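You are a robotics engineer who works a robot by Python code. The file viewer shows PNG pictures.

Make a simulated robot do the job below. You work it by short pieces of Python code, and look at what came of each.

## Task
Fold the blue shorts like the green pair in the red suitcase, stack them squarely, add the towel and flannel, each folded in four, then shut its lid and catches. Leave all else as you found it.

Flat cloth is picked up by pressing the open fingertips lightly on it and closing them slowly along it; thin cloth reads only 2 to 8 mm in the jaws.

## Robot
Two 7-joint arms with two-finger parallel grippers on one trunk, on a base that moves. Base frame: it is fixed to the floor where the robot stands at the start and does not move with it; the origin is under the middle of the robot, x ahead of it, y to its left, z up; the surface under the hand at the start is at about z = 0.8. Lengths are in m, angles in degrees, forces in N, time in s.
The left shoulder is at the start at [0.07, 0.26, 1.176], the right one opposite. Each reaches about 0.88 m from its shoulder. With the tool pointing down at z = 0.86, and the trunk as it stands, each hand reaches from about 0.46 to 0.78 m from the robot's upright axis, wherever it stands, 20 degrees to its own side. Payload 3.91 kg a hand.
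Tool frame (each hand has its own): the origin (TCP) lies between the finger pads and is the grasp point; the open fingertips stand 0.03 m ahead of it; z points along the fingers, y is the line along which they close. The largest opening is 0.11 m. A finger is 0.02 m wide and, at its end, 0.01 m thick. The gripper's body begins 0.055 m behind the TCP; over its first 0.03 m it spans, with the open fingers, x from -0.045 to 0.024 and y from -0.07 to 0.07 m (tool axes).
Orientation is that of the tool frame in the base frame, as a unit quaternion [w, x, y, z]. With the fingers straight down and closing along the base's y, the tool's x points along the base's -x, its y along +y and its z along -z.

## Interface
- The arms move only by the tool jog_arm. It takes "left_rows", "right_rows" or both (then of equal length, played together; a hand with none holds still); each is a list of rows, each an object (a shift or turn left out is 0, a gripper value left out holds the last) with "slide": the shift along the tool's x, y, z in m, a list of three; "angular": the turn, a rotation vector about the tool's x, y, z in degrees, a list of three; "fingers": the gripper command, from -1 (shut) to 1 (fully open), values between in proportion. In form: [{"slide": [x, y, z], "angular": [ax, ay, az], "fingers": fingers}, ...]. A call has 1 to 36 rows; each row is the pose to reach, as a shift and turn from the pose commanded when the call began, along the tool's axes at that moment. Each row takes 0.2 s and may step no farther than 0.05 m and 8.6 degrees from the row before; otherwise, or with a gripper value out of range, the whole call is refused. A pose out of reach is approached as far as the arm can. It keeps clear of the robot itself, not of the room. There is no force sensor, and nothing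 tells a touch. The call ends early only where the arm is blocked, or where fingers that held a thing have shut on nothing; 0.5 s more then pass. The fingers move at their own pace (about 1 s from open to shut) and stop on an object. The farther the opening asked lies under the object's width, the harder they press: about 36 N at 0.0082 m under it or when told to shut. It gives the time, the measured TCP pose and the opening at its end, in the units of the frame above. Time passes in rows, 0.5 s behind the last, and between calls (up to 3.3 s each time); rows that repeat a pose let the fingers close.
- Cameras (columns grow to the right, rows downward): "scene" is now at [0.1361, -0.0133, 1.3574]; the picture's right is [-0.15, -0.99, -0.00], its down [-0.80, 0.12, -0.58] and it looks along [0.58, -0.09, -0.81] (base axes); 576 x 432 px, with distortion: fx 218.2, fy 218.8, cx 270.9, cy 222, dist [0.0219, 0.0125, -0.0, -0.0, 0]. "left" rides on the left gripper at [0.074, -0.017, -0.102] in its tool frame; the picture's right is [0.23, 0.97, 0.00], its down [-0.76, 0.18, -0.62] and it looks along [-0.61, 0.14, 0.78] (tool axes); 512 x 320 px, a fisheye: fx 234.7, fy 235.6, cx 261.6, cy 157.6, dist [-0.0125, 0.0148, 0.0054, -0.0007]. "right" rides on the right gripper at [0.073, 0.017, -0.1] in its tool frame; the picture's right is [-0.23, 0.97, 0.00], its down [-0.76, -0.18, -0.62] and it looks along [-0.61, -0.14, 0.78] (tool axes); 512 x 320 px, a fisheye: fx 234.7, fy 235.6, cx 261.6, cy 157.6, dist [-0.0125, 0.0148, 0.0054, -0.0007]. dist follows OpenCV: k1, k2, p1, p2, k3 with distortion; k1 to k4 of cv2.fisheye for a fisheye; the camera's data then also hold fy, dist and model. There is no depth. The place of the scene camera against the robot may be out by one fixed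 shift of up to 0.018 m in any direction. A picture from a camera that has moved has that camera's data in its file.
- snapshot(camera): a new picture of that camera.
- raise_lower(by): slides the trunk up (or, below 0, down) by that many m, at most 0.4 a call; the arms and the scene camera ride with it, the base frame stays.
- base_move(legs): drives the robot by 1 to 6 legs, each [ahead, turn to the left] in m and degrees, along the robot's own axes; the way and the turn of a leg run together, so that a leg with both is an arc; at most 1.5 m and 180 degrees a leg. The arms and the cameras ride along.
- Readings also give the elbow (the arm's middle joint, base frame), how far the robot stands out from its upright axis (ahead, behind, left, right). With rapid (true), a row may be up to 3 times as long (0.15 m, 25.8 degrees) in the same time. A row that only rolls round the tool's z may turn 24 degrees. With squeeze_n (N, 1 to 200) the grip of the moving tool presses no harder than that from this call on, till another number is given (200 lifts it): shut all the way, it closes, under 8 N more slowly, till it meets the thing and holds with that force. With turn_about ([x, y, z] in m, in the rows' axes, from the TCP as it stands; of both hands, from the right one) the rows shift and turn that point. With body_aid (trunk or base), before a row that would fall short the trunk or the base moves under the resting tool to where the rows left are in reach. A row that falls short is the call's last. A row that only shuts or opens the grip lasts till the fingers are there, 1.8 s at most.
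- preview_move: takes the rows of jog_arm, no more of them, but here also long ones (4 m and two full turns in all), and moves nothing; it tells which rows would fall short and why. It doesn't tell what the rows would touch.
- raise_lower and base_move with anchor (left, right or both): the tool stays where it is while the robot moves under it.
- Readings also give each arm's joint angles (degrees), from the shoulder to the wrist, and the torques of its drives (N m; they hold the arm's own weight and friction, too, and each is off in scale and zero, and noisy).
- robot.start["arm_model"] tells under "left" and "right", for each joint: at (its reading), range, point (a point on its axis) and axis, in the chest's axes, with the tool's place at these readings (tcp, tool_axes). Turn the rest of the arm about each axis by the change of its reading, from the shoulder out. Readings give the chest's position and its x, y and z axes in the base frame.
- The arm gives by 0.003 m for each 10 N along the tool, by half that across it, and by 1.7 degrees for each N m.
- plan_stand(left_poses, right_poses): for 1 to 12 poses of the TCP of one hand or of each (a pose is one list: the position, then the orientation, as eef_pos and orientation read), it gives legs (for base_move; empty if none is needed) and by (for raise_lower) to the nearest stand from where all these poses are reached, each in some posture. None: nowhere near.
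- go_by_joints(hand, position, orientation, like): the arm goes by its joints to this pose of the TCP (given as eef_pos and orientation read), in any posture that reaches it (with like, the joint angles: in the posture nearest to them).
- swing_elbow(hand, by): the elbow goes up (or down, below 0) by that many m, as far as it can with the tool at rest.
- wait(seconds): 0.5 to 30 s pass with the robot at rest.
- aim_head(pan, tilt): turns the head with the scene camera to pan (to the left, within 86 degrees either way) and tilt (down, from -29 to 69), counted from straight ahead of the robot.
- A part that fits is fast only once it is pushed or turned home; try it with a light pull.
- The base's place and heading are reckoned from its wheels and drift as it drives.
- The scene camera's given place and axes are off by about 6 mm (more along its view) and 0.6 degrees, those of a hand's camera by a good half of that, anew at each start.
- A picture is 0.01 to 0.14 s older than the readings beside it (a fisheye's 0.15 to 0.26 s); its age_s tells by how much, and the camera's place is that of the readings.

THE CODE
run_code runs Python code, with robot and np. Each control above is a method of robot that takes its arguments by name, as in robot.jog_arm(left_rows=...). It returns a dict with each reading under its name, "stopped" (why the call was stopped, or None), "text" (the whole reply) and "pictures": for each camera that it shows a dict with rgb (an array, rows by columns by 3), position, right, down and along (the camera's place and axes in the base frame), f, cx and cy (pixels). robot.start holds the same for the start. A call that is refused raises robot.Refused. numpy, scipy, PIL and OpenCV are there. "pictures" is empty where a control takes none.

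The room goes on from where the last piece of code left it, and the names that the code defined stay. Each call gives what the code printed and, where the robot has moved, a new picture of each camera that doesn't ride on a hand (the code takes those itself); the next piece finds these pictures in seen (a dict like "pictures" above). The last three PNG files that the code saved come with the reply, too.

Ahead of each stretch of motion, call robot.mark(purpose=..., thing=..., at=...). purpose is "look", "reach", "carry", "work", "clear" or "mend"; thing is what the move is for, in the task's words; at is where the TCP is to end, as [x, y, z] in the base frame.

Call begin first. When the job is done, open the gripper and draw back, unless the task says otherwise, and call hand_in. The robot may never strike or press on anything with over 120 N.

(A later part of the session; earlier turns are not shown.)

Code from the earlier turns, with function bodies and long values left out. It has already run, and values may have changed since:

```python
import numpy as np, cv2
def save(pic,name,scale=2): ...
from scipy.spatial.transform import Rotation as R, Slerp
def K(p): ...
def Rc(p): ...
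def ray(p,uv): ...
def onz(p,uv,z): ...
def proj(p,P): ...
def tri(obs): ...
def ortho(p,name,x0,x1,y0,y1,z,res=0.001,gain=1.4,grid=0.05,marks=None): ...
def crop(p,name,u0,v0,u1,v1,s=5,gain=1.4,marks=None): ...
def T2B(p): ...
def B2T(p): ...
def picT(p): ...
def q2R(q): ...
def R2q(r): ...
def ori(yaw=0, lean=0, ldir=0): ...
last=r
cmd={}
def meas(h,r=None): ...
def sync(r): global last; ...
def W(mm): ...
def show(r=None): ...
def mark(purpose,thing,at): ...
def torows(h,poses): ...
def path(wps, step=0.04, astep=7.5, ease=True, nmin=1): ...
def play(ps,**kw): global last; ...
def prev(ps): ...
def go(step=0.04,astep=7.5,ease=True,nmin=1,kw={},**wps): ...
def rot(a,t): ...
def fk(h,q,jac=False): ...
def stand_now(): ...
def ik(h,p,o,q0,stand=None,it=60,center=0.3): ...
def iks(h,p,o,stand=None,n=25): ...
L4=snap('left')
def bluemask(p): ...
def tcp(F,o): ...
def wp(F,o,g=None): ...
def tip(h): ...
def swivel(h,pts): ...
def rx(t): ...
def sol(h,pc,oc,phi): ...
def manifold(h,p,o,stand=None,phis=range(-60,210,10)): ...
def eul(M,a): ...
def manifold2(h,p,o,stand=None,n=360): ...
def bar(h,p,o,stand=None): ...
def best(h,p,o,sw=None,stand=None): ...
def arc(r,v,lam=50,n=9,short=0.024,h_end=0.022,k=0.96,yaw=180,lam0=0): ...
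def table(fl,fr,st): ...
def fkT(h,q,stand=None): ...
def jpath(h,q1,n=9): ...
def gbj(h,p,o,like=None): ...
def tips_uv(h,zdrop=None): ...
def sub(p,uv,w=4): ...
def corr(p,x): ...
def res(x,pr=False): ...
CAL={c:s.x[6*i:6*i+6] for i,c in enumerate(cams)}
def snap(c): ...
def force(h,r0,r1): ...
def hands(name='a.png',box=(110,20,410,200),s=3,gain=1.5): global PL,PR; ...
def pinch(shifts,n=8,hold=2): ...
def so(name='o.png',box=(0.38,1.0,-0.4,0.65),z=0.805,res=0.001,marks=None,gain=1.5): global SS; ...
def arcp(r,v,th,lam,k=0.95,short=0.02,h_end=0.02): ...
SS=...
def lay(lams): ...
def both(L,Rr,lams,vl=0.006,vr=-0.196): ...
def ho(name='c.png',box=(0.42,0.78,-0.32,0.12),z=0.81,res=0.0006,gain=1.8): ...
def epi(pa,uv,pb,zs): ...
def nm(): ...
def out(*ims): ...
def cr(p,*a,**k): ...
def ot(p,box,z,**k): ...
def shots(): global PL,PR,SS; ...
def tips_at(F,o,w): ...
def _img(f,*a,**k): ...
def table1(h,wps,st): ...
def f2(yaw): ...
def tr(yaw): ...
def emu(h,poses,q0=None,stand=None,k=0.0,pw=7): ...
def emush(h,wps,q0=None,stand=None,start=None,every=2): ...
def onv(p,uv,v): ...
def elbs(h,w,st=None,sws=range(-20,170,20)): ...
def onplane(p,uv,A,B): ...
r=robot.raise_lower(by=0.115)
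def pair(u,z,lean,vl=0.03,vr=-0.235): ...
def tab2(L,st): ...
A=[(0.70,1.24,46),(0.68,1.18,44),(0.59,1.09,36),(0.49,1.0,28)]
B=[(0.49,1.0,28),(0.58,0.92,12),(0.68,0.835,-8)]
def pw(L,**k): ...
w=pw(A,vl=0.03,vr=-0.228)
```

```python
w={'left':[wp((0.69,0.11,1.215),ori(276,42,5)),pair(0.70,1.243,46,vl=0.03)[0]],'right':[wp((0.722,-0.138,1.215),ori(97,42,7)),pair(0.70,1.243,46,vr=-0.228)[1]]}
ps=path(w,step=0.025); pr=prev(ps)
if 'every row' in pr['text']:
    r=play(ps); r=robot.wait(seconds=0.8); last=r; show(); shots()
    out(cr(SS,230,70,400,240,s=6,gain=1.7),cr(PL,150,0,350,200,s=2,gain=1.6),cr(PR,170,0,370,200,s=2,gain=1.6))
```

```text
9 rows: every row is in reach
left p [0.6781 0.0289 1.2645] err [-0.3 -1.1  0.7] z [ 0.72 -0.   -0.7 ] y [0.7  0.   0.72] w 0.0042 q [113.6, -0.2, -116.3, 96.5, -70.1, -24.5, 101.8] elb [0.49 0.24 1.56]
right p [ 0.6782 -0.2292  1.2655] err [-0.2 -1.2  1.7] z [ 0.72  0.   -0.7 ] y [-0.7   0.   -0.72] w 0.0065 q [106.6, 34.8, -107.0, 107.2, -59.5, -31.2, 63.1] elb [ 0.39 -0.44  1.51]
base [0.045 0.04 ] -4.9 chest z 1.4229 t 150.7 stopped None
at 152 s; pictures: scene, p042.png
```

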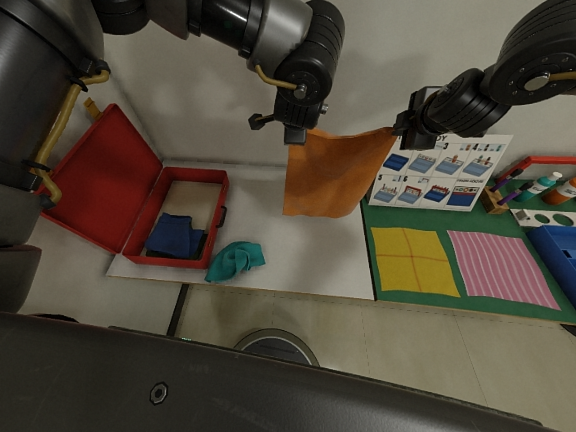

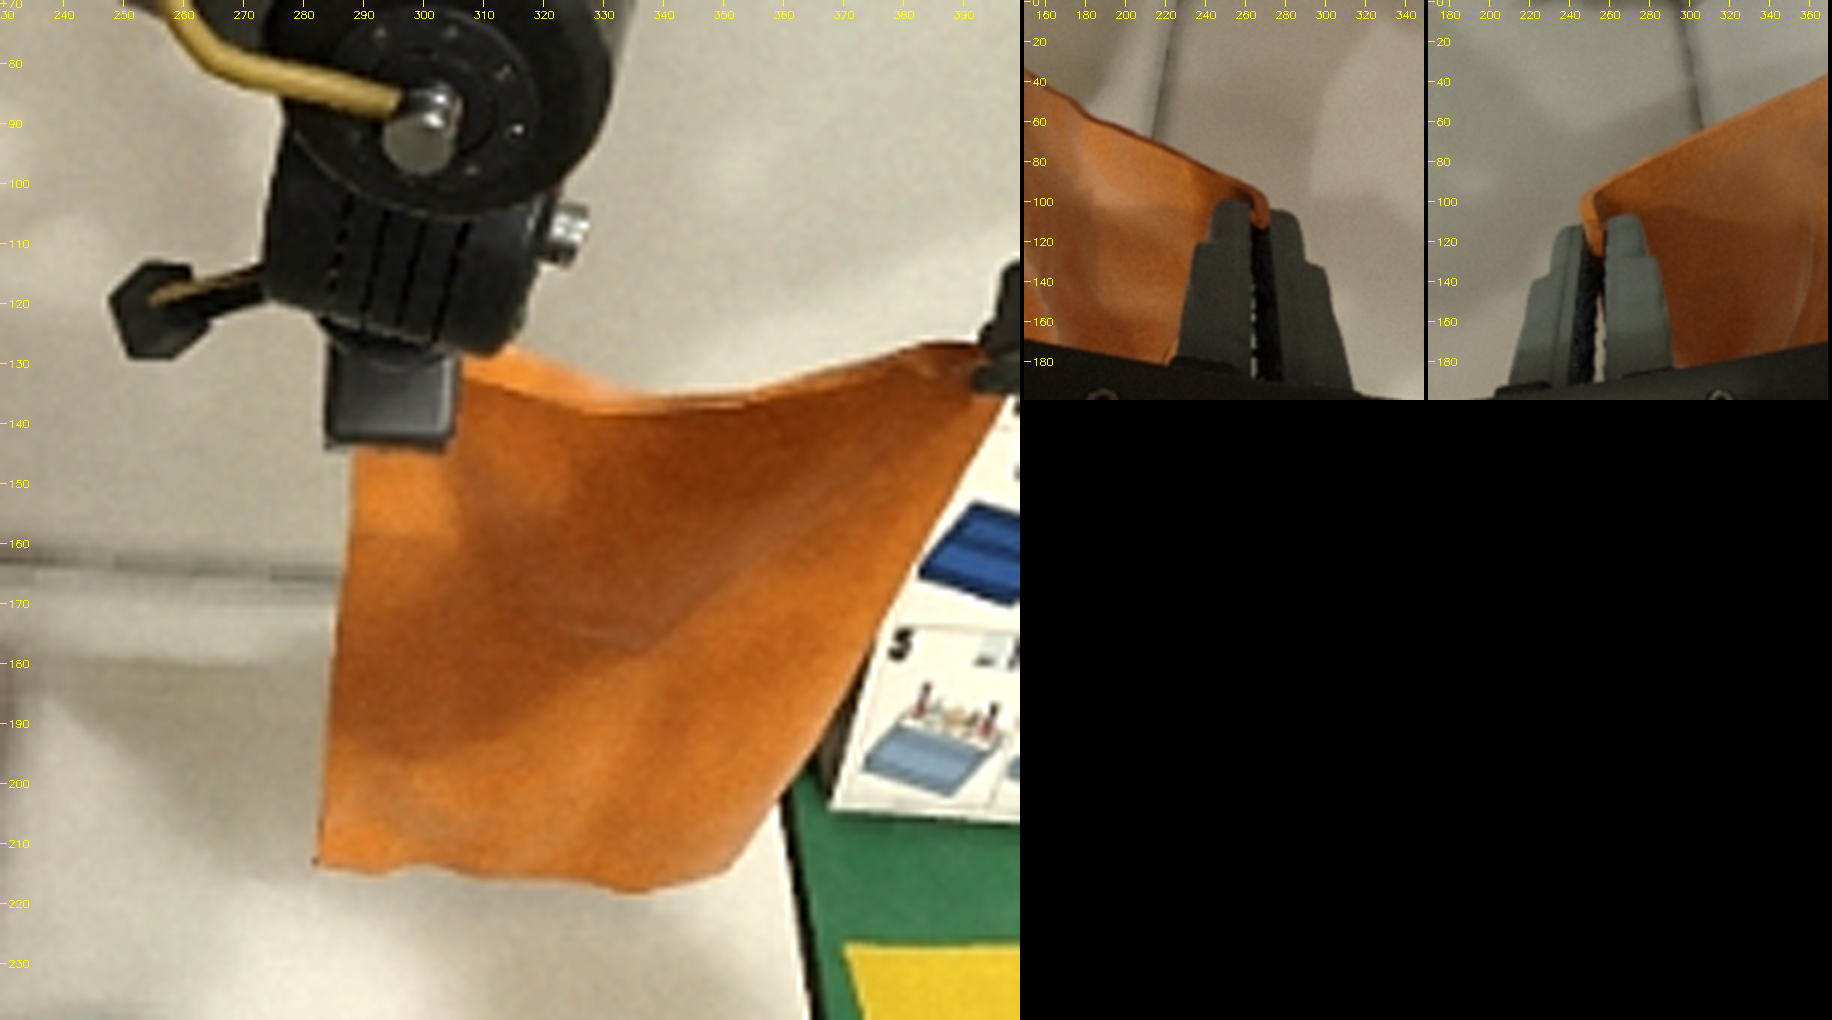

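```python
A_,B_=tip('left'),tip('right')
for du in (0.0,0.01):
    o=np.array([du,0,0]); print(onplane(SS,[(282,213),(335,218),(351,214),(313,127),(325,131),(340,135.5),(360,133),(383,126.5)],A_+o,B_+o).round(3).tolist())
print(A_,B_,proj(SS,[A_,B_]).round(1))
for nmz,p in (('L',PL),('R',PR)):
    pass
out(cr(PL,0,0,300,220,s=3,gain=1.6),cr(PR,220,0,512,220,s=3,gain=1.6))
```

```text
[[0.7, 0.047, 0.833], [0.7, -0.176, 0.824], [0.7, -0.231, 0.861], [0.7, -0.02, 1.24], [0.7, -0.053, 1.23], [0.7, -0.095, 1.218], [0.7, -0.144, 1.228], [0.7, -0.193, 1.249]]
[[0.71, 0.047, 0.818], [0.71, -0.18, 0.809], [0.71, -0.236, 0.847], [0.71, -0.021, 1.233], [0.71, -0.055, 1.223], [0.71, -0.098, 1.211], [0.71, -0.148, 1.221], [0.71, -0.198, 1.242]]
[0.69968328 0.02883475 1.24364476] [ 0.69976776 -0.22917441  1.24462999] [[294.3 124.7]
 [397.1 128.5]]
at 152 s; pictures: p043.png
```

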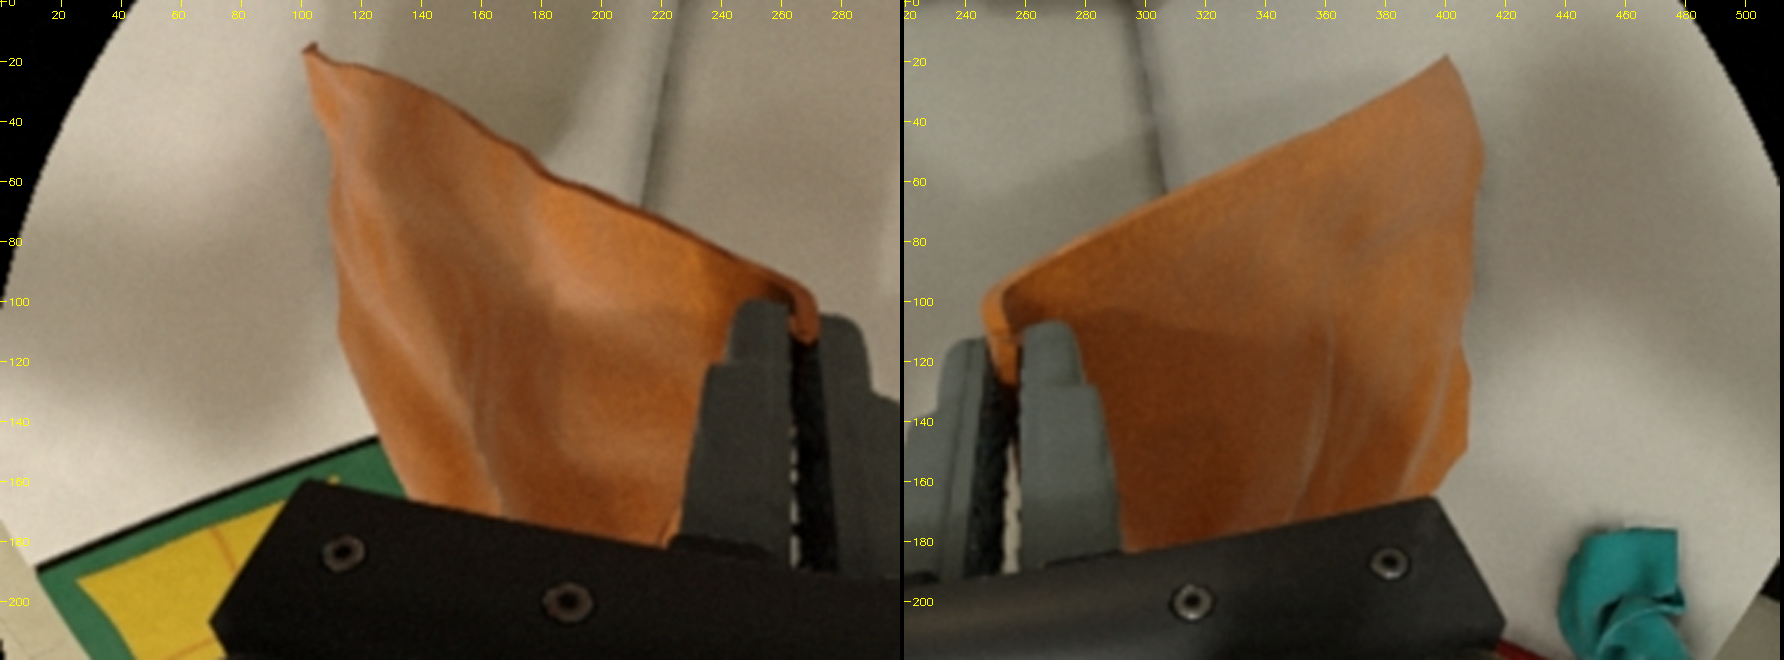

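```python
VL,VR=0.034,-0.232
w=pw([(0.688,1.216,45),(0.575,1.11,38),(0.465,1.005,32)],vl=VL,vr=VR); ps=path(w,step=0.025); pr=prev(ps)
if 'every row' in pr['text']:
    mark('work','towel',w['right'][-1][0])
    r=play(ps); show(); shots()
    out(ot(SS,(0.38,0.85,-0.35,0.15),0.803,res=0.0008,gain=1.6),cr(PL,60,0,440,220,s=2,gain=1.6)); out(ot(PL,(0.38,0.85,-0.35,0.15),0.803,res=0.0008,gain=1.6),ot(PR,(0.38,0.85,-0.35,0.15),0.803,res=0.0008,gain=1.6))
```

```text
15 rows: every row is in reach
left p [0.4488 0.034  1.031 ] err [-0.3  0.   0.6] z [ 0.53  0.   -0.85] y [0.85 0.   0.53] w 0.0042 q [91.3, -20.6, -132.1, 116.1, -78.2, -36.5, 148.2] elb [0.47 0.11 1.41]
right p [ 0.4491 -0.2324  1.0314] err [ 0.  -0.4  1. ] z [ 0.53 -0.   -0.85] y [-0.85 -0.   -0.53] w 0.0065 q [81.6, 36.2, -121.5, 131.8, -62.0, -60.8, 83.6] elb [ 0.39 -0.45  1.36]
base [0.045 0.04 ] -4.9 chest z 1.422 t 159.6 stopped None
at 160 s; pictures: scene, p044.png, p045.png
```

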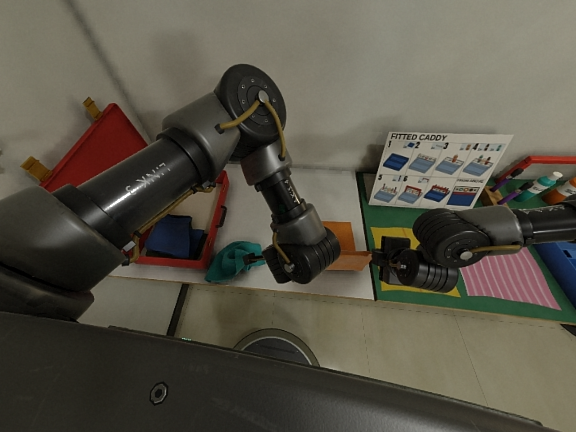

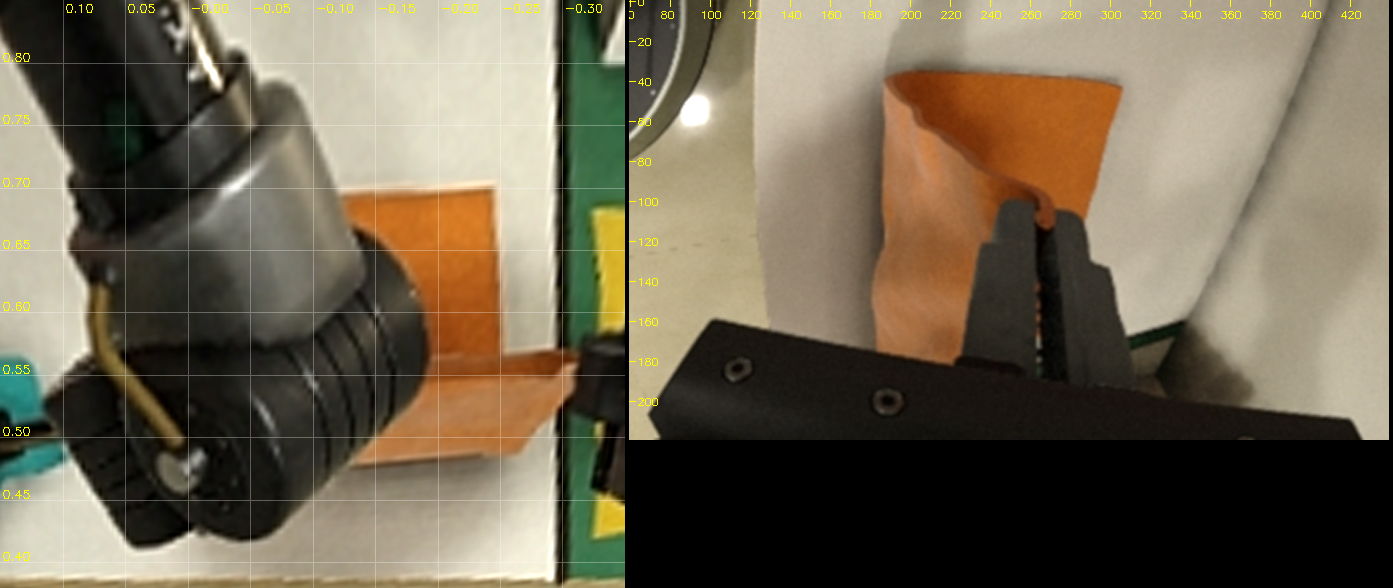

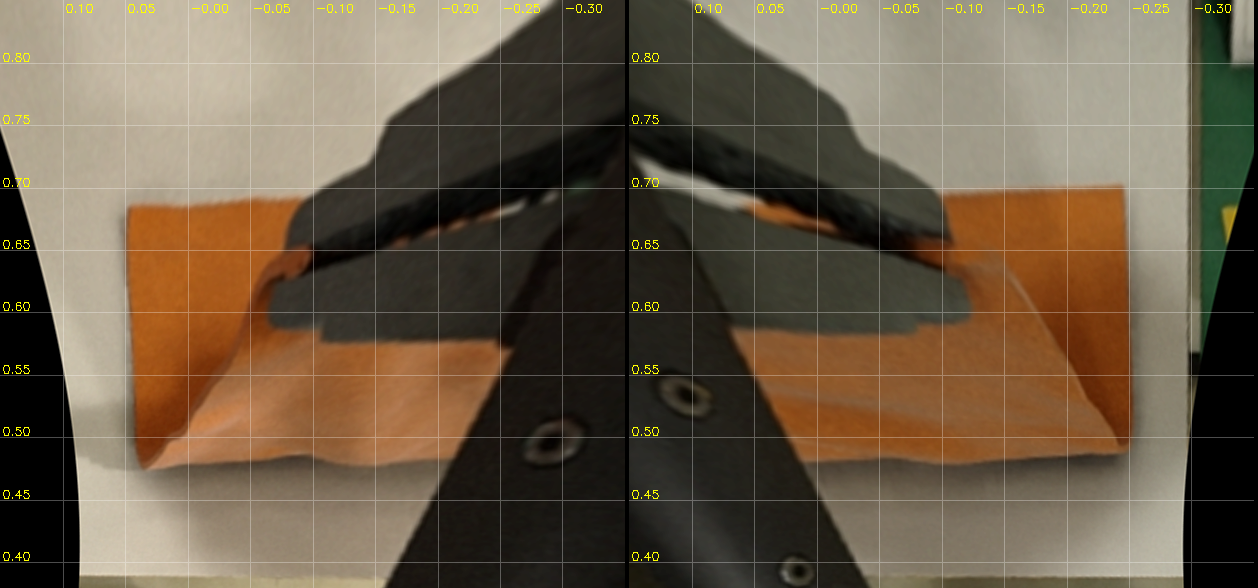

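```python
def pair2(u,z,lean,du=0.014,vl=0.035,vr=-0.231,yaw=3,g=None):
    return wp((u,vl,z),ori(270+yaw,lean,yaw),g),wp((u+du,vr,z),ori(90+yaw,lean,yaw),g)
def pw2(L,**k):
    P=[pair2(*a,**k) for a in L]; return {'left':[p[0] for p in P],'right':[p[1] for p in P]}
w=pw2([(0.52,0.955,24),(0.58,0.90,15)]); ps=path(w,step=0.025); pr=prev(ps)
if 'every row' in pr['text']:
    mark('work','towel',pair2(0.655,0.825,-8)[1][0])
    r=play(ps); show()
    r=robot.raise_lower(by=-0.12,anchor='both'); sync(r)
    r=robot.base_move(legs=[[0.07,-6]],anchor='both'); sync(r); show()
    shots(); out(ot(PL,(0.38,0.8,-0.35,0.15),0.803,res=0.0008,gain=1.6),ot(PR,(0.38,0.8,-0.35,0.15),0.803,res=0.0008,gain=1.6))
    for l in (-5,-12,-20): pr=prev(path(pw2([(0.62,0.862,l/3),(0.655,0.828,l),(0.70,0.83,l),(0.71,0.87,l/2)])))
```

```text
8 rows: every row is in reach
left p [0.5718 0.0344 0.9302] err [-0.5 -0.2  1.2] z [ 0.26  0.02 -0.97] y [0.96 0.05 0.26] w 0.0042 q [78.5, -3.3, -125.5, 76.7, -53.9, -18.7, 90.2] elb [0.5  0.22 1.33]
right p [ 0.5854 -0.2308  0.9299] err [-0.8  0.6  0.9] z [ 0.26  0.01 -0.97] y [-0.97 -0.05 -0.26] w 0.0065 q [75.1, 27.4, -115.5, 84.3, -46.0, -21.1, 46.1] elb [ 0.41 -0.4   1.32]
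base [0.045 0.04 ] -4.9 chest z 1.4229 t 162.0 stopped None
left p [0.5717 0.0335 0.9299] err [0. 0. 0.] z [ 0.26  0.02 -0.97] y [0.96 0.05 0.26] w 0.0042 q [92.2, 4.5, -119.4, 112.7, -70.0, -21.8, 121.5] elb [0.61 0.21 1.3 ]
right p [ 0.5857 -0.2323  0.9302] err [0. 0. 0.] z [ 0.26  0.02 -0.97] y [-0.96 -0.05 -0.26] w 0.0065 q [87.9, 26.5, -112.0, 108.1, -62.1, -22.4, 64.8] elb [ 0.45 -0.44  1.28]
base [0.118 0.028] -11.0 chest z 1.3028 t 167.2 stopped None
7 rows: every row is in reach
8 rows: right hand would fall short: row 6, 7 (row 6: joint 3 at its end (1 is at the shoulder); short by 0.023 m and 0.0 degrees; another posture of the arm reaches the last pose; with body_aid the robot looks for a place from which the rows are in reach)
9 rows: right hand would fall short: row 6, 7, 8, 9 (row 6: joint 3 at its end (1 is at the shoulder); short by 0.021 m and 3.0 degrees; another posture of the arm reaches the last pose; with body_aid the robot looks for a place from which the rows are in reach)
at 167 s; pictures: scene, p046.png
```

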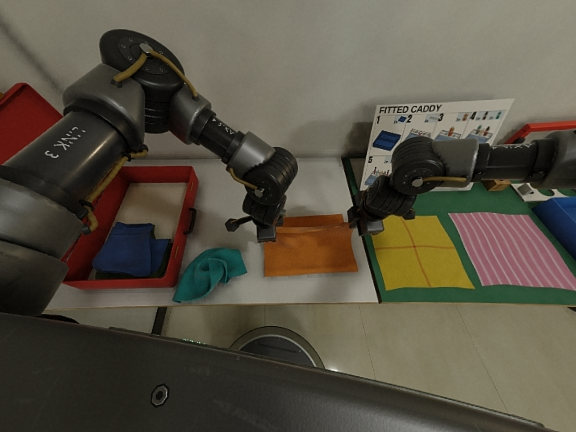

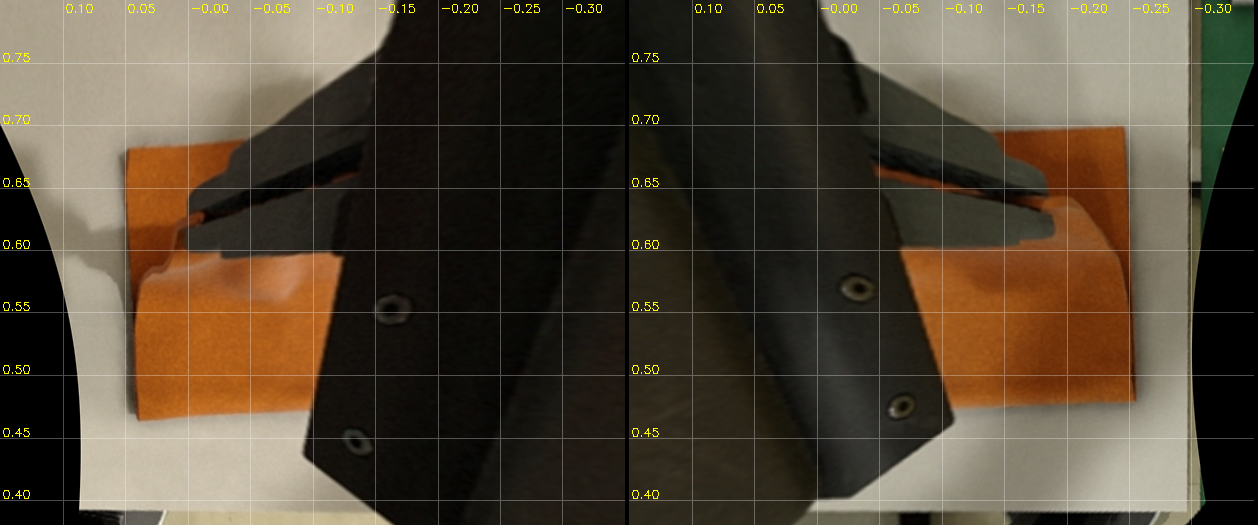

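```python
seq=[(0.592,0.888,12,-1),(0.610,0.868,6,-1),(0.628,0.848,0,-1),(0.644,0.829,-4,-1),(0.652,0.820,-5,-1),(0.656,0.817,-5,W(34)),(0.664,0.816,-5,W(34)),(0.682,0.817,-4,W(34)),(0.702,0.82,-2,W(34)),(0.712,0.838,1,W(36)),(0.712,0.865,5,W(40)),(0.705,0.885,8,W(42))]
P=[pair2(u,z,l,du=0.016,vl=0.036,vr=-0.232,g=g) for u,z,l,g in seq]; ps={'left':[p[0] for p in P],'right':[p[1] for p in P]}
pr=prev(ps)
if 'every row' in pr['text']:
    r=play(ps); show(); shots()
    out(cr(PL,100,0,400,220,s=3,gain=1.6),cr(PR,110,0,410,220,s=3,gain=1.6)); out(ot(SS,(0.40,0.78,-0.32,0.15),0.806,res=0.0006,gain=1.6))
```

```text
12 rows: every row is in reach
left p [0.7002 0.0359 0.9155] err [-0.7  0.1  0.8] z [ 0.14  0.   -0.99] y [0.99 0.05 0.14] w 0.0429 q [90.7, 8.8, -119.9, 82.0, -60.0, -3.4, 88.0] elb [0.61 0.23 1.29]
right p [ 0.7162 -0.2322  0.9157] err [-0.7  0.   1. ] z [ 0.14  0.01 -0.99] y [-0.99 -0.06 -0.14] w 0.0422 q [85.7, 11.3, -111.3, 63.4, -61.8, 0.7, 40.3] elb [ 0.49 -0.35  1.26]
base [0.118 0.028] -11.0 chest z 1.3025 t 170.6 stopped None
at 171 s; pictures: scene, p047.png, p048.png
```

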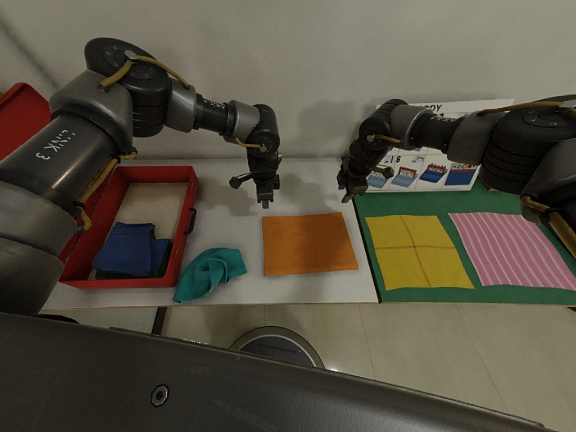

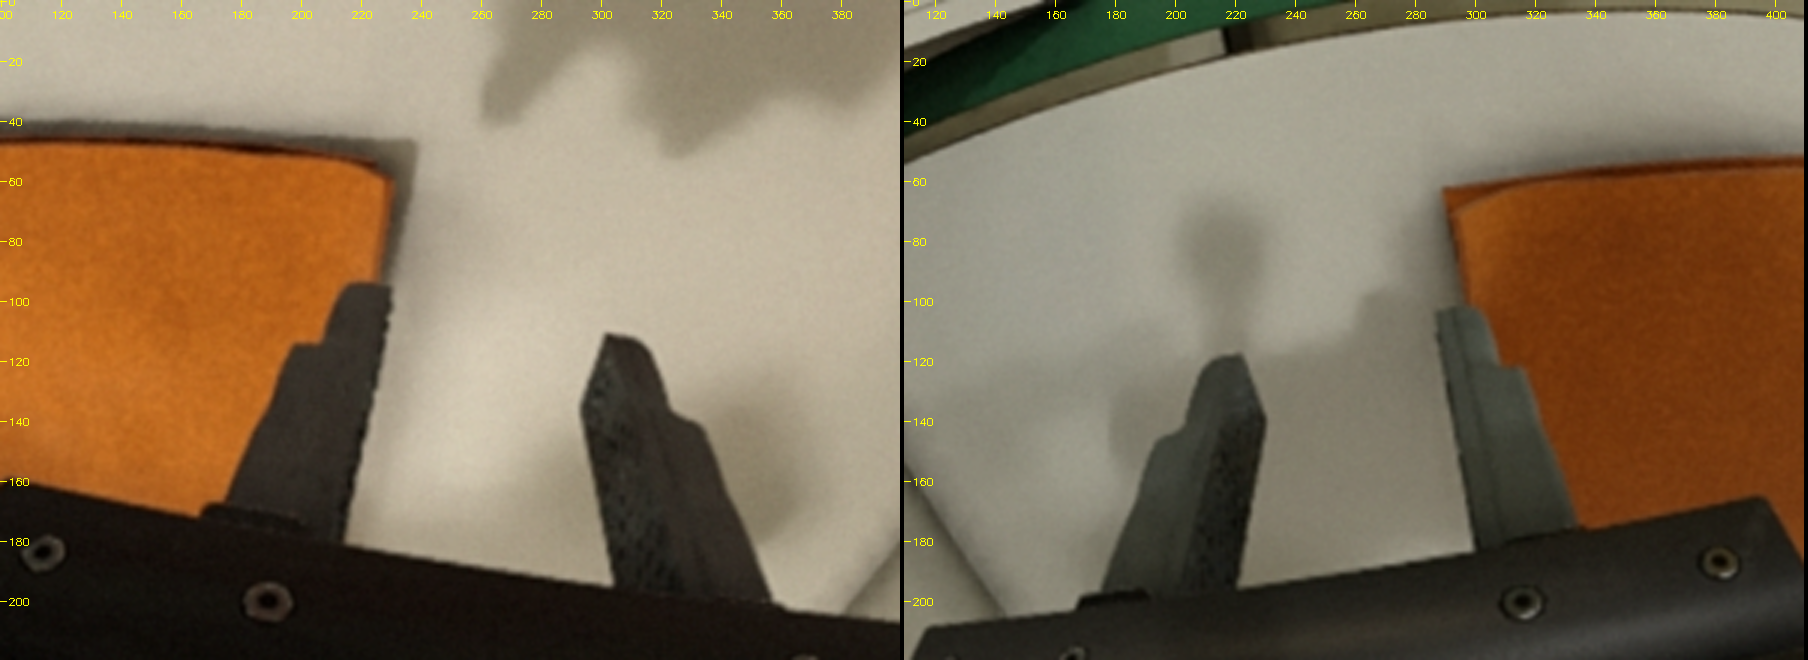

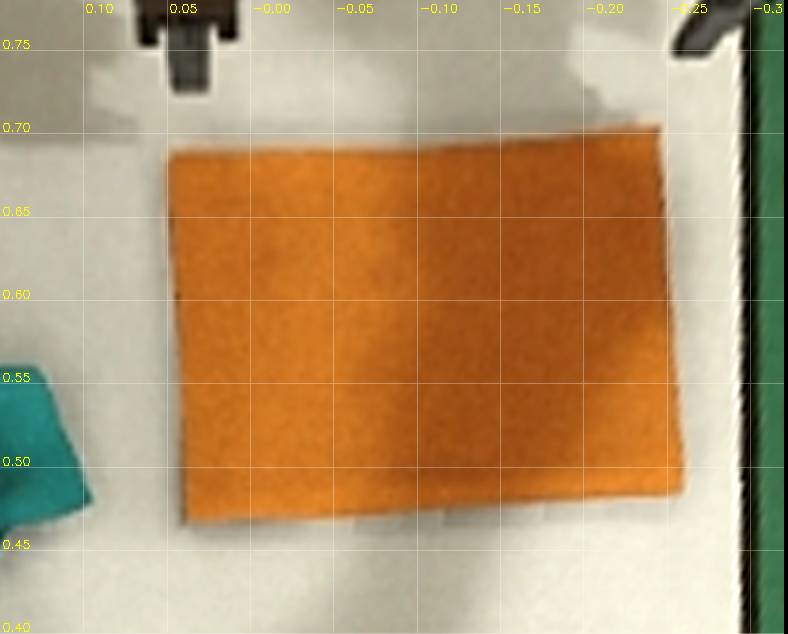

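```python
TW=3.0
ev=R.from_euler('z',TW,degrees=True)
def lat(corner,s,z,side,fwd=12,g=None):
    # fingertip s metres in from the left edge (toward -v), side: lean toward +v
    F=np.array([corner[0],corner[1],0])+ev.apply([0,-s,0]); F[2]=z
    o=ev*R.from_euler('x',side,degrees=True)*ori(180,fwd,0)
    return wp(F,o,g)
CN=(0.466+0.016,0.040); CF=(0.686-0.014,0.048)
def latp(L,**k): return {'left':[lat(CN,*a,**k) for a in L],'right':[lat(CF,*a,**k) for a in L]}
print(lat(CN,0,0.8,20)[1].as_matrix()[:,2])
app={'left':[wp((0.61,0.035,0.90),ori(245,10,0),W(44)),wp((0.51,0.025,0.875),ori(200,12,0)),lat(CN,0.018,0.835,-3)],
     'right':[wp((0.715,-0.14,0.895),ori(125,10,0),W(44)),wp((0.69,-0.02,0.875),ori(168,12,0)),lat(CF,0.018,0.835,-3)]}
pr=prev(path(app))
for sl in (0,12,25):
    fo=latp([(0.018,0.803,-3),(0.04,0.805,-3),(0.075,0.86,0),(0.148,0.91,sl/3),(0.21,0.865,sl*0.7),(0.267,0.822,sl),(0.315,0.822,sl),(0.32,0.87,sl)])
    pr=prev(path({h:app[h]+fo[h] for h in app}))
```

```text
[ 0.19011796  0.34496896 -0.91915808]
14 rows: every row is in reach
25 rows: left hand would fall short: row 21, 22, 23, 24, 25 (row 21: joint 2, 5 at its end (1 is at the shoulder); short by 0.023 m and 1.0 degrees; no clear posture reaches the last pose from here; it does with the tool turned by [-28.0, 9.0, -6.0] degrees about the base axes; with body_aid the robot looks for a place from which the rows are in reach)
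25 rows: left hand would fall short: row 20, 21, 22, 23, 24, 25 (row 20: joint 2, 5 at its end (1 is at the shoulder); short by 0.042 m and 2.0 degrees; no clear posture reaches the last pose from here; with body_aid the robot looks for a place from which the rows are in reach)
26 rows: left hand would fall short: row 20, 21, 22, 23, 24, 25, 26 (row 20: joint 2, 5 at its end (1 is at the shoulder); short by 0.035 m and 4.0 degrees; no clear posture reaches the last pose from here; with body_aid the robot looks for a place from which the rows are in reach)
at 171 s; pictures: scene
```

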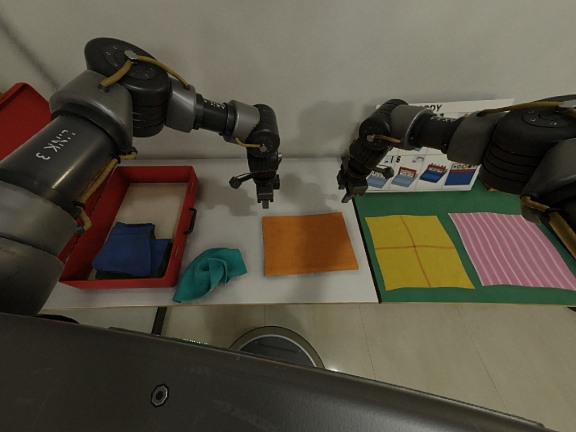

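```python
def mrg(h,w,st,lo=70,hi=150):
    res=[x[1] for x in manifold2(h,w[0],w[1],st,n=240) if lo<=x[0]<=hi]
    return int(max(res)) if res else -1
K_=[(0.04,0.805,-3),(0.148,0.91,0),(0.21,0.865,0),(0.267,0.822,0),(0.312,0.822,-3)]
for st in [(0.118,0.028,1.30,-25),(0.118,0.028,1.25,-25),(0.118,0.028,1.30,-35),(0.118,0.028,1.25,-35),(0.16,0.005,1.30,-30),(0.16,0.005,1.27,-35)]:
    for fl_,fr_ in ((0,22),(12,25)):
        print(st,fl_,fr_,'L',[mrg('left',lat(CN,*a,fwd=fl_),st) for a in K_],'R',[mrg('right',lat(CF,*a,fwd=fr_),st) for a in K_])
```

```text
(0.118, 0.028, 1.3, -25) 0 22 L [19, 22, 16, 10, 6] R [-1, 12, 20, 25, 28]
(0.118, 0.028, 1.3, -25) 12 25 L [13, 13, 10, 5, 3] R [-1, 14, 22, 27, 30]
(0.118, 0.028, 1.25, -25) 0 22 L [18, 20, 17, 10, 6] R [-1, 12, 20, 25, 28]
(0.118, 0.028, 1.25, -25) 12 25 L [13, 13, 9, 5, 2] R [-1, 14, 21, 27, 30]
(0.118, 0.028, 1.3, -35) 0 22 L [12, 22, 24, 19, 17] R [-1, -1, 6, 10, 12]
(0.118, 0.028, 1.3, -35) 12 25 L [12, 14, 16, 13, 11] R [-1, 2, 8, 12, 15]
(0.118, 0.028, 1.25, -35) 0 22 L [-1, 13, 25, 20, 17] R [-1, -1, 6, 11, 14]
(0.118, 0.028, 1.25, -35) 12 25 L [7, 15, 16, 13, 11] R [-1, 1, 9, 14, 16]
(0.16, 0.005, 1.3, -30) 0 22 L [15, 17, 19, 14, 12] R [-1, 7, 15, 21, 24]
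(0.16, 0.005, 1.3, -30) 12 25 L [7, 8, 9, 7, 6] R [-1, 9, 17, 23, 27]
(0.16, 0.005, 1.27, -35) 0 22 L [6, -1, 19, 18, 17] R [-1, 1, 9, 15, 18]
(0.16, 0.005, 1.27, -35) 12 25 L [5, -1, 10, 11, 9] R [-1, 3, 11, 17, 20]
at 171 s; pictures: none, as the robot has not moved
```

```python
shots()
out(cr(SS,0,0,576,432,s=2), ot(SS,(0.35,1.0,-0.35,0.7),0.8))
show()
import inspect
```

```text
left p [0.7002 0.0359 0.9155] err [-0.7  0.1  0.8] z [ 0.14  0.   -0.99] y [0.99 0.05 0.14] w 0.0429 q [90.7, 8.8, -119.9, 82.0, -60.0, -3.4, 88.0] elb [0.61 0.23 1.29]
right p [ 0.7162 -0.2322  0.9157] err [-0.7  0.   1. ] z [ 0.14  0.01 -0.99] y [-0.99 -0.06 -0.14] w 0.0422 q [85.7, 11.3, -111.3, 63.4, -61.8, 0.7, 40.3] elb [ 0.49 -0.35  1.26]
base [0.118 0.028] -11.0 chest z 1.3025 t 170.6 stopped None
at 171 s; pictures: none, as the robot has not moved
```

View /tmp

```text
3.0M	/tmp
2.0M	/tmp/_t.bmp
964K	/tmp/_t.png
```

```python
print(ev.as_euler('xyz',degrees=True))
print(app if 'app' in globals() and not isinstance(app,dict) else {h:len(app[h]) for h in app})
```

```text
[0. 0. 3.]
{'left': 3, 'right': 3}
at 171 s; pictures: none, as the robot has not moved
```

```python
import os,glob
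print(os.getcwd())
fs=sorted(glob.glob('*.png'),key=os.path.getmtime); print(fs[-5:], len(fs))
out(cr(SS,0,0,576,432,s=2))
fs=sorted(glob.glob('*.png'),key=os.path.getmtime); print(fs[-5:], len(fs))
```

```text
/workdir/runs/start0
['p045.png', 'p046.png', 'p047.png', 'p048.png', 'p049.png'] 66
['p046.png', 'p047.png', 'p048.png', 'p049.png', 'p050.png'] 67
at 171 s; pictures: p050.png
```

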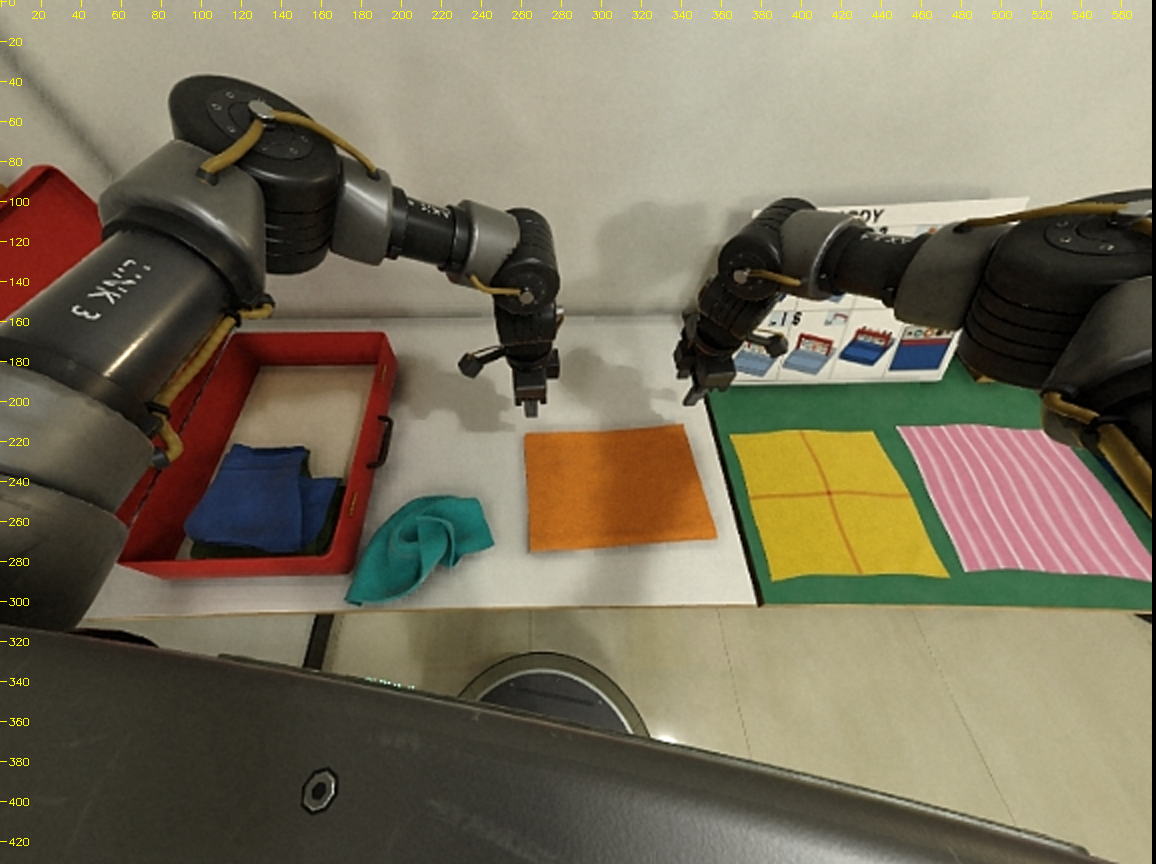

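```python
print([ (j['range']) for j in robot.start['arm_model']['left']['joints']] if 'joints' in robot.start['arm_model']['left'] else robot.start['arm_model']['left'].keys())
for h in app:
    for w in app[h]: print(h,w[0].round(3),w[1].as_matrix()[:,0].round(2),w[1].as_matrix()[:,2].round(2),w[2])
qL=emush('left',app['left']); print()
qR=emush('right',app['right'])
out(ot(SS,(0.35,1.0,-0.35,0.7),0.8))
```

```text
dict_keys(['at', 'range', 'point', 'axis', 'slides', 'tcp', 'tool_axes'])
left [0.605 0.035 0.93 ] [0.42 0.91 0.07] [ 0.17  0.   -0.98] -0.19999999999999996
left [0.504 0.025 0.904] [0.92 0.34 0.2 ] [ 0.21  0.   -0.98] None
left [0.477 0.023 0.864] [0.98 0.06 0.21] [ 0.21 -0.04 -0.98] None
right [ 0.71  -0.14   0.925] [ 0.56 -0.82  0.1 ] [ 0.17  0.   -0.98] -0.19999999999999996
right [ 0.684 -0.02   0.904] [ 0.96 -0.21  0.2 ] [ 0.21  0.   -0.98] None
right [0.667 0.031 0.864] [0.98 0.06 0.21] [ 0.21 -0.04 -0.98] None
[0.69 0.04 0.92] [  91.    9. -120.   86.  -61.   -5.   87.] elb [0.61 0.23 1.3 ] w5 [0.65 0.03 1.18] err 0.000
[0.63 0.04 0.93] [  93.    9. -120.   99.  -62.  -11.   84.] elb [0.61 0.24 1.31] w5 [0.6  0.03 1.19] err 0.000
[0.59 0.03 0.93] [  94.    7. -121.  108.  -64.  -15.   79.] elb [0.61 0.22 1.31] w5 [0.56 0.03 1.19] err 0.000
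[0.55 0.03 0.92] [  93.    4. -122.  114.  -65.  -19.   73.] elb [0.6  0.2  1.31] w5 [0.52 0.02 1.19] err 0.000
[0.52 0.03 0.91] [  92.   -0. -123.  117.  -66.  -22.   65.] elb [0.6  0.18 1.3 ] w5 [0.49 0.01 1.17] err 0.000
[0.49 0.02 0.89] [  89.   -3. -125.  119.  -66.  -27.   56.] elb [0.59 0.16 1.28] w5 [0.46 0.   1.15] err 0.000
[0.48 0.02 0.86] [  84.   -4. -128.  117.  -65.  -32.   45.] elb [0.59 0.15 1.25] w5 [0.45 0.01 1.12] err 0.000

[ 0.72 -0.22  0.92] [  86.   10. -112.   63.  -62.    1.   38.] elb [ 0.5  -0.34  1.26] w5 [ 0.68 -0.22  1.18] err 0.000
[ 0.71 -0.18  0.92] [  87.    6. -114.   65.  -61.    1.   30.] elb [ 0.5  -0.32  1.27] w5 [ 0.67 -0.18  1.19] err 0.000
[ 0.71 -0.14  0.92] [  88.    1. -116.   66.  -60.    0.   22.] elb [ 0.51 -0.29  1.28] w5 [ 0.66 -0.14  1.19] err 0.000
[ 0.7  -0.1   0.92] [  89.   -3. -118.   66.  -59.    0.   13.] elb [ 0.51 -0.26  1.28] w5 [ 0.65 -0.1   1.19] err 0.000
[ 0.7  -0.06  0.92] [  89.   -8. -120.   66.  -57.    0.    4.] elb [ 0.51 -0.23  1.28] w5 [ 0.64 -0.06  1.18] err 0.000
[ 0.68 -0.02  0.91] [  88.  -13. -122.   64.  -56.    0.   -6.] elb [ 0.51 -0.19  1.27] w5 [ 0.63 -0.02  1.17] err 0.000
[0.67 0.02 0.87] [  84.  -22. -127.   56.  -56.    2.  -17.] elb [ 0.5  -0.14  1.25] w5 [0.61 0.03 1.14] err 0.000
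[0.67 0.03 0.86] [  82.  -23. -128.   52.  -56.    2.  -21.] elb [ 0.49 -0.13  1.24] w5 [0.61 0.03 1.12] err 0.013
at 171 s; pictures: p051.png
```

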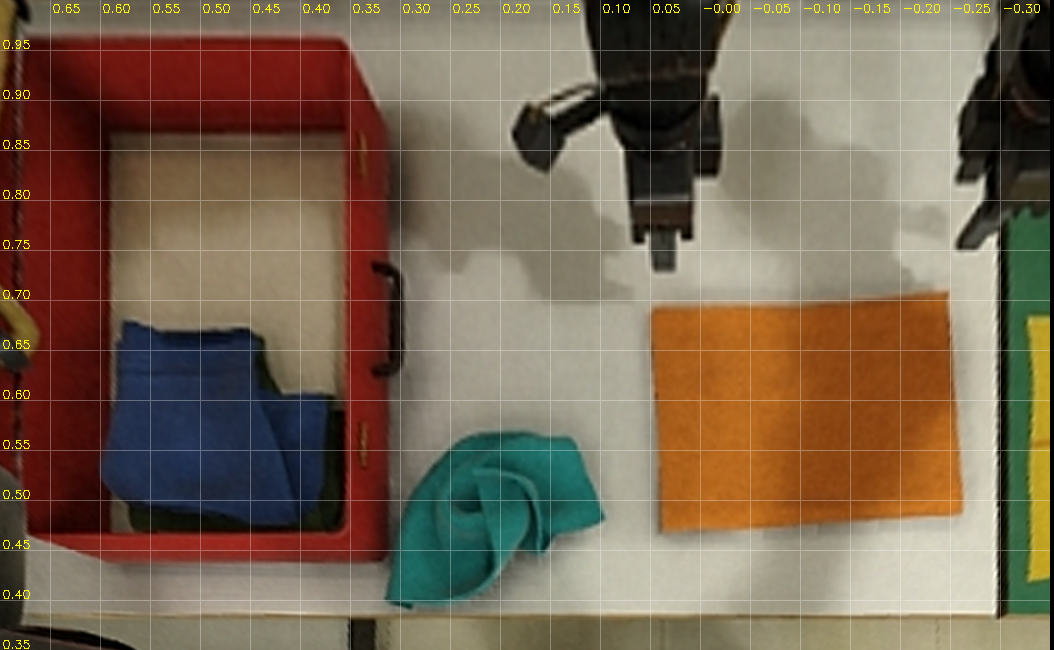

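```python
print(robot.start['arm_model']['left']['range'],robot.start['arm_model']['right']['range'])
print([k for k in last.keys()]); print(last['text'][-700:])
def gp(c,yaw,fwd,z=0.803,s=0.018,side=-3):
    F=np.array([c[0],c[1],0])+ev.apply([0,-s,0]); F[2]=z
    return wp(F,ev*R.from_euler('x',side,degrees=True)*ori(yaw,fwd,0))
for st in [(0.118,0.028,1.30,4),(0.118,0.028,1.30,10),(0.16,0.03,1.30,6),(0.16,0.03,1.30,12),(0.19,0.04,1.30,10),(0.19,0.04,1.30,15)]:
    print(st)
    for nm_,h,w in [('Rnear y0 f0','right',gp(CN,0,0)),('Rnear y180 f0','right',gp(CN,180,0)),('Rnear y180 f10','right',gp(CN,180,10)),('Lfar f12','left',gp(CF,180,12)),
                  ('Lhang','left',wp((0.77,0.245,1.09),ori(270,20,0))),('Rhang','right',wp((0.77,0.055,1.09),ori(90,20,0))),
                  ('Lend','left',wp((0.80,0.245,0.816),ori(270,10,0))),('Rend','right',wp((0.80,0.055,0.816),ori(90,10,0))),
                  ('Lgrasp','left',wp((0.70,0.055,0.806),R.from_euler('x',14,degrees=True)*ori(180,10,0)))]:
        print('  %-15s'%nm_,bar(h,w[0],w[1],st))
```

```text
[[-66.0, 170.0], [-23.0, 147.0], [-147.0, 147.0], [2.0, 144.0], [-84.0, 84.0], [-115.0, 115.0], [-172.0, 172.0]] [[-66.0, 170.0], [-23.0, 147.0], [-147.0, 147.0], [2.0, 144.0], [-84.0, 84.0], [-115.0, 115.0], [-172.0, 172.0]]
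['stopped', 'text', 'clock', 'left_eef_pos', 'left_orientation', 'left_gripper_width', 'left_joint angles', 'left_joint torques', 'left_elbow', 'right_eef_pos', 'right_orientation', 'right_gripper_width', 'right_joint angles', 'right_joint torques', 'right_elbow', "left joints allow a turn about the tool's z of", "right joints allow a turn about the tool's z of", 'trunk travel left (down, up)', 'robot x, y, heading', 'stands out', 'chest position', 'chest axes', 'head pan, tilt', 'pictures']
]
right_eef_pos: [0.5895, -0.4683, 0.9157]
right_orientation: [0.043, -0.591, 0.803, -0.057]
right_gripper_width: 0.0422
right_joint angles: [85.7, 11.3, -111.3, 63.4, -61.8, 0.7, 40.3]
right_joint torques: [26.77, 0.26, 6.6, -1.03, -0.06, 0.04, 0.15]
right_elbow: [0.339, -0.503, 1.263]
left joints allow a turn about the tool's z of: [270.0, -90.0]
right joints allow a turn about the tool's z of: [150.0, -230.0]
trunk travel left (down, up): [-0.813, 0.127]
robot x, y, heading: [0.1201, -0.0148, -31.5]
stands out: [0.69, 0.28, 0.37, 0.39]
chest position: [0.1181, -0.01, 1.3025]
chest axes: [[0.8536, -0.5209, 0.0002], [0.5209, 0.8536, 0.0], [-0.0001, 0.0001, 1.0]]
head pan, tilt: [10.0, 58.1]
(0.118, 0.028, 1.3, 4)
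  Rnear y0 f0     ................0122330....
  Rnear y180 f0   ................0356530....
  Rnear y180 f10  .....011121110...145320....
  Lfar f12        ........44333345555432.....
  Lhang           ...............0247852.....
  Rhang           .................0246542...
  Lend            0111225788876555788730.....
  Rend            .......233.................
  Lgrasp          .........32221100..........
(0.118, 0.028, 1.3, 10)
  Rnear y0 f0     ................133441.....
  Rnear y180 f0   ................1357420....
  Rnear y180 f10  .....0011111100..02641.....
  Lfar f12        ........22333333222110.....
  Lhang           ................1468640....
  Rhang           .................0257530...
  Lend            .....1355..................
  Rend            .....01566666....44442.....
  Lgrasp          ..........00...............
(0.16, 0.03, 1.3, 6)
  Rnear y0 f0     .................155430....
  Rnear y180 f0   .................14542.....
  Rnear y180 f10  ......001111000...23.1.....
  Lfar f12        ........330011245544320....
  Lhang           ................1457420....
  Rhang           ..................2476520..
  Lend            ....013885444456799740.....
  Rend            .......255555555555442.....
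  Lgrasp          .........33100011100.......
(0.16, 0.03, 1.3, 12)
  Rnear y0 f0     .................05641.....
  Rnear y180 f0   .................04632.....
  Rnear y180 f10  .....0001111000...14320....
  Lfar f12        ........2233333332210......
  Lhang           ................1368841....
  Rhang           ..................157631...
  Lend            .....02566666665555552.....
  Rend            .....01663222345578751.....
  Lgrasp          .........110...............
(0.19, 0.04, 1.3, 10)
  Rnear y0 f0     .................12622.....
  Rnear y180 f0   ..................263.0....
  Rnear y180 f10  ......0001100000..022......
  Lfar f12        ........33.00123433210.....
  Lhang           .................268750....
  Rhang           ..................236742...
  Lend            .....01664333456788841.....
  Rend            ......0550001234578741.....
  Lgrasp          .........2210000...........
(0.19, 0.04, 1.3, 15)
  Rnear y0 f0     .................1.641.....
  Rnear y180 f0   .................1.6.1.....
  Rnear y180 f10  .....0.00.000.0.0...3......
  Lfar f12        ........112222222110.......
  Lhang           .................2588530...
  Rhang           ..................24741....
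  Lend            ......0455655556665542.....
  Rend            ......5555..0124578741.....
  Lgrasp          .........00................
at 171 s; pictures: none, as the robot has not moved
```

```python
def drp(c,ang,a,z,lean,g=None,half=0.095):
    # c: centre of the fold line; ang: azimuth of the fold-over direction; a: distance along it
    e=np.array([np.cos(np.radians(ang)),np.sin(np.radians(ang)),0]); n=np.array([-e[1],e[0],0]); F=np.array([c[0],c[1],z])+a*e
    return wp(F+half*n,ori(270+ang,lean,ang),g),wp(F-half*n,ori(90+ang,lean,ang),g)
for st in [(0.118,0.028,1.30,4),(0.16,0.03,1.30,6)]:
  for c,ang in [((0.60,0.15),0),((0.61,0.13),-25),((0.61,0.14),-45)]:
    print(st,c,ang)
    for nm_,a,z,lean in [('hang',0.147,1.09,20),('mid',0,0.93,15),('end',0.167,0.816,8)]:
        L,Rr=drp(c,ang,a,z,lean); print('  %-6s'%nm_,bar('left',L[0],L[1],st),bar('right',Rr[0],Rr[1],st))
    e=np.array([np.cos(np.radians(ang)),np.sin(np.radians(ang)),0]); n=np.array([-e[1],e[0],0])
    F=np.array([c[0],c[1],0.806])+0.074*e-0.092*n
    for tilt,fw in [(8,0),(8,10),(14,0),(14,10)]:
        w=wp(F,R.from_euler('z',ang,degrees=True)*R.from_euler('x',tilt,degrees=True)*ori(180,fw,0)); print('  grasp',F.round(2),tilt,fw,bar('left',w[0],w[1],st))
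```

```text
(0.118, 0.028, 1.3, 4) (0.6, 0.15) 0
  hang   ................247752..... ..................1465520..
  mid    ................157621..... .................0265431...
  end    ..00127875444456789730..... .......23443.......111.....
  grasp [0.67 0.06 0.81] 8 0 .......222221110000000.....
  grasp [0.67 0.06 0.81] 8 10 ........331001123332210....
  grasp [0.67 0.06 0.81] 14 0 ........221................
  grasp [0.67 0.06 0.81] 14 10 .........331101111110......
(0.118, 0.028, 1.3, 4) (0.61, 0.13) -25
  hang   ...............12589730.... ...................14651...
  mid    ...............368952...... ...................34321...
  end    .....1344.................. ......5555..0123468741.....
  grasp [0.64 0.02 0.81] 8 0 .......1211..00111100......
  grasp [0.64 0.02 0.81] 8 10 ........333.00123432210....
  grasp [0.64 0.02 0.81] 14 0 ........121000000..........
  grasp [0.64 0.02 0.81] 14 10 .........443..0122210......
(0.118, 0.028, 1.3, 4) (0.61, 0.14) -45
  hang   ...............13689841.... ....................35641..
  mid    ..............14699530..... ...................1210....
  end    ......12................... ....01222221...1246751.....
  grasp [0.6  0.02 0.81] 8 0 ......122332...0133211.....
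  grasp [0.6  0.02 0.81] 8 10 ......03354...123554321....
  grasp [0.6  0.02 0.81] 14 0 .......133232...01210......
  grasp [0.6  0.02 0.81] 14 10 ........4545...12443210....
(0.16, 0.03, 1.3, 6) (0.6, 0.15) 0
  hang   ................136741..... ..................1367620..
  mid    ..................5.2...... ..................0354.1...
  end    ....016511112345789731..... .......454222234566552.....
  grasp [0.67 0.06 0.81] 8 0 .......1221....0122110.....
  grasp [0.67 0.06 0.81] 8 10 .......23442...1233211.....
  grasp [0.67 0.06 0.81] 14 0 .......1222.....0..........
  grasp [0.67 0.06 0.81] 14 10 ........2343....01110......
(0.16, 0.03, 1.3, 6) (0.61, 0.13) -25
  hang   ...............02479651.... ...................13652...
  mid    ...............05.8631..... ...................13310...
  end    ......1455555555555541..... .....2333331..02357741.....
  grasp [0.64 0.02 0.81] 8 0 .......12221...011100......
  grasp [0.64 0.02 0.81] 8 10 .......23433..01233210.....
  grasp [0.64 0.02 0.81] 14 0 .......01222....00.........
  grasp [0.64 0.02 0.81] 14 10 ........24433...12100......
(0.16, 0.03, 1.3, 6) (0.61, 0.14) -45
  hang   ...............03699852.... ....................144.2..
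  mid    ..............0269963...... ...........................
  end    ......03333.......1221..... .....0111110....246742.....
  grasp [0.6  0.02 0.81] 8 0 ......0220221...022210.....
  grasp [0.6  0.02 0.81] 8 10 ......1331541..12443210....
  grasp [0.6  0.02 0.81] 14 0 ......0122.210...1100......
  grasp [0.6  0.02 0.81] 14 10 .......2450442..02321......
at 171 s; pictures: none, as the robot has not moved
```

```python
mark('reach','towel',(0.70,0.20,0.915))
r=robot.base_move(legs=[[0.042,17]]); sync(r); show()
shots()
out(cr(SS,100,100,460,340,s=3), ot(SS,(0.38,0.85,-0.32,0.35),0.802,marks=[(CN[0],CN[1],0.802),(CF[0],CF[1],0.802)]))
```

```text
left p [0.7151 0.2033 0.9153] err [0. 0. 0.] z [ 0.13  0.04 -0.99] y [0.93 0.34 0.14] w 0.0429 q [90.7, 8.8, -119.8, 82.0, -60.1, -3.5, 88.0] elb [0.57 0.37 1.29]
right p [ 0.8083 -0.0485  0.9154] err [0. 0. 0.] z [ 0.13  0.05 -0.99] y [-0.93 -0.34 -0.14] w 0.0422 q [85.7, 11.3, -111.3, 63.4, -61.9, 0.7, 40.3] elb [ 0.63 -0.23  1.26]
base [0.156 0.028] 6.0 chest z 1.3025 t 172.6 stopped None
at 173 s; pictures: scene, p052.png
```

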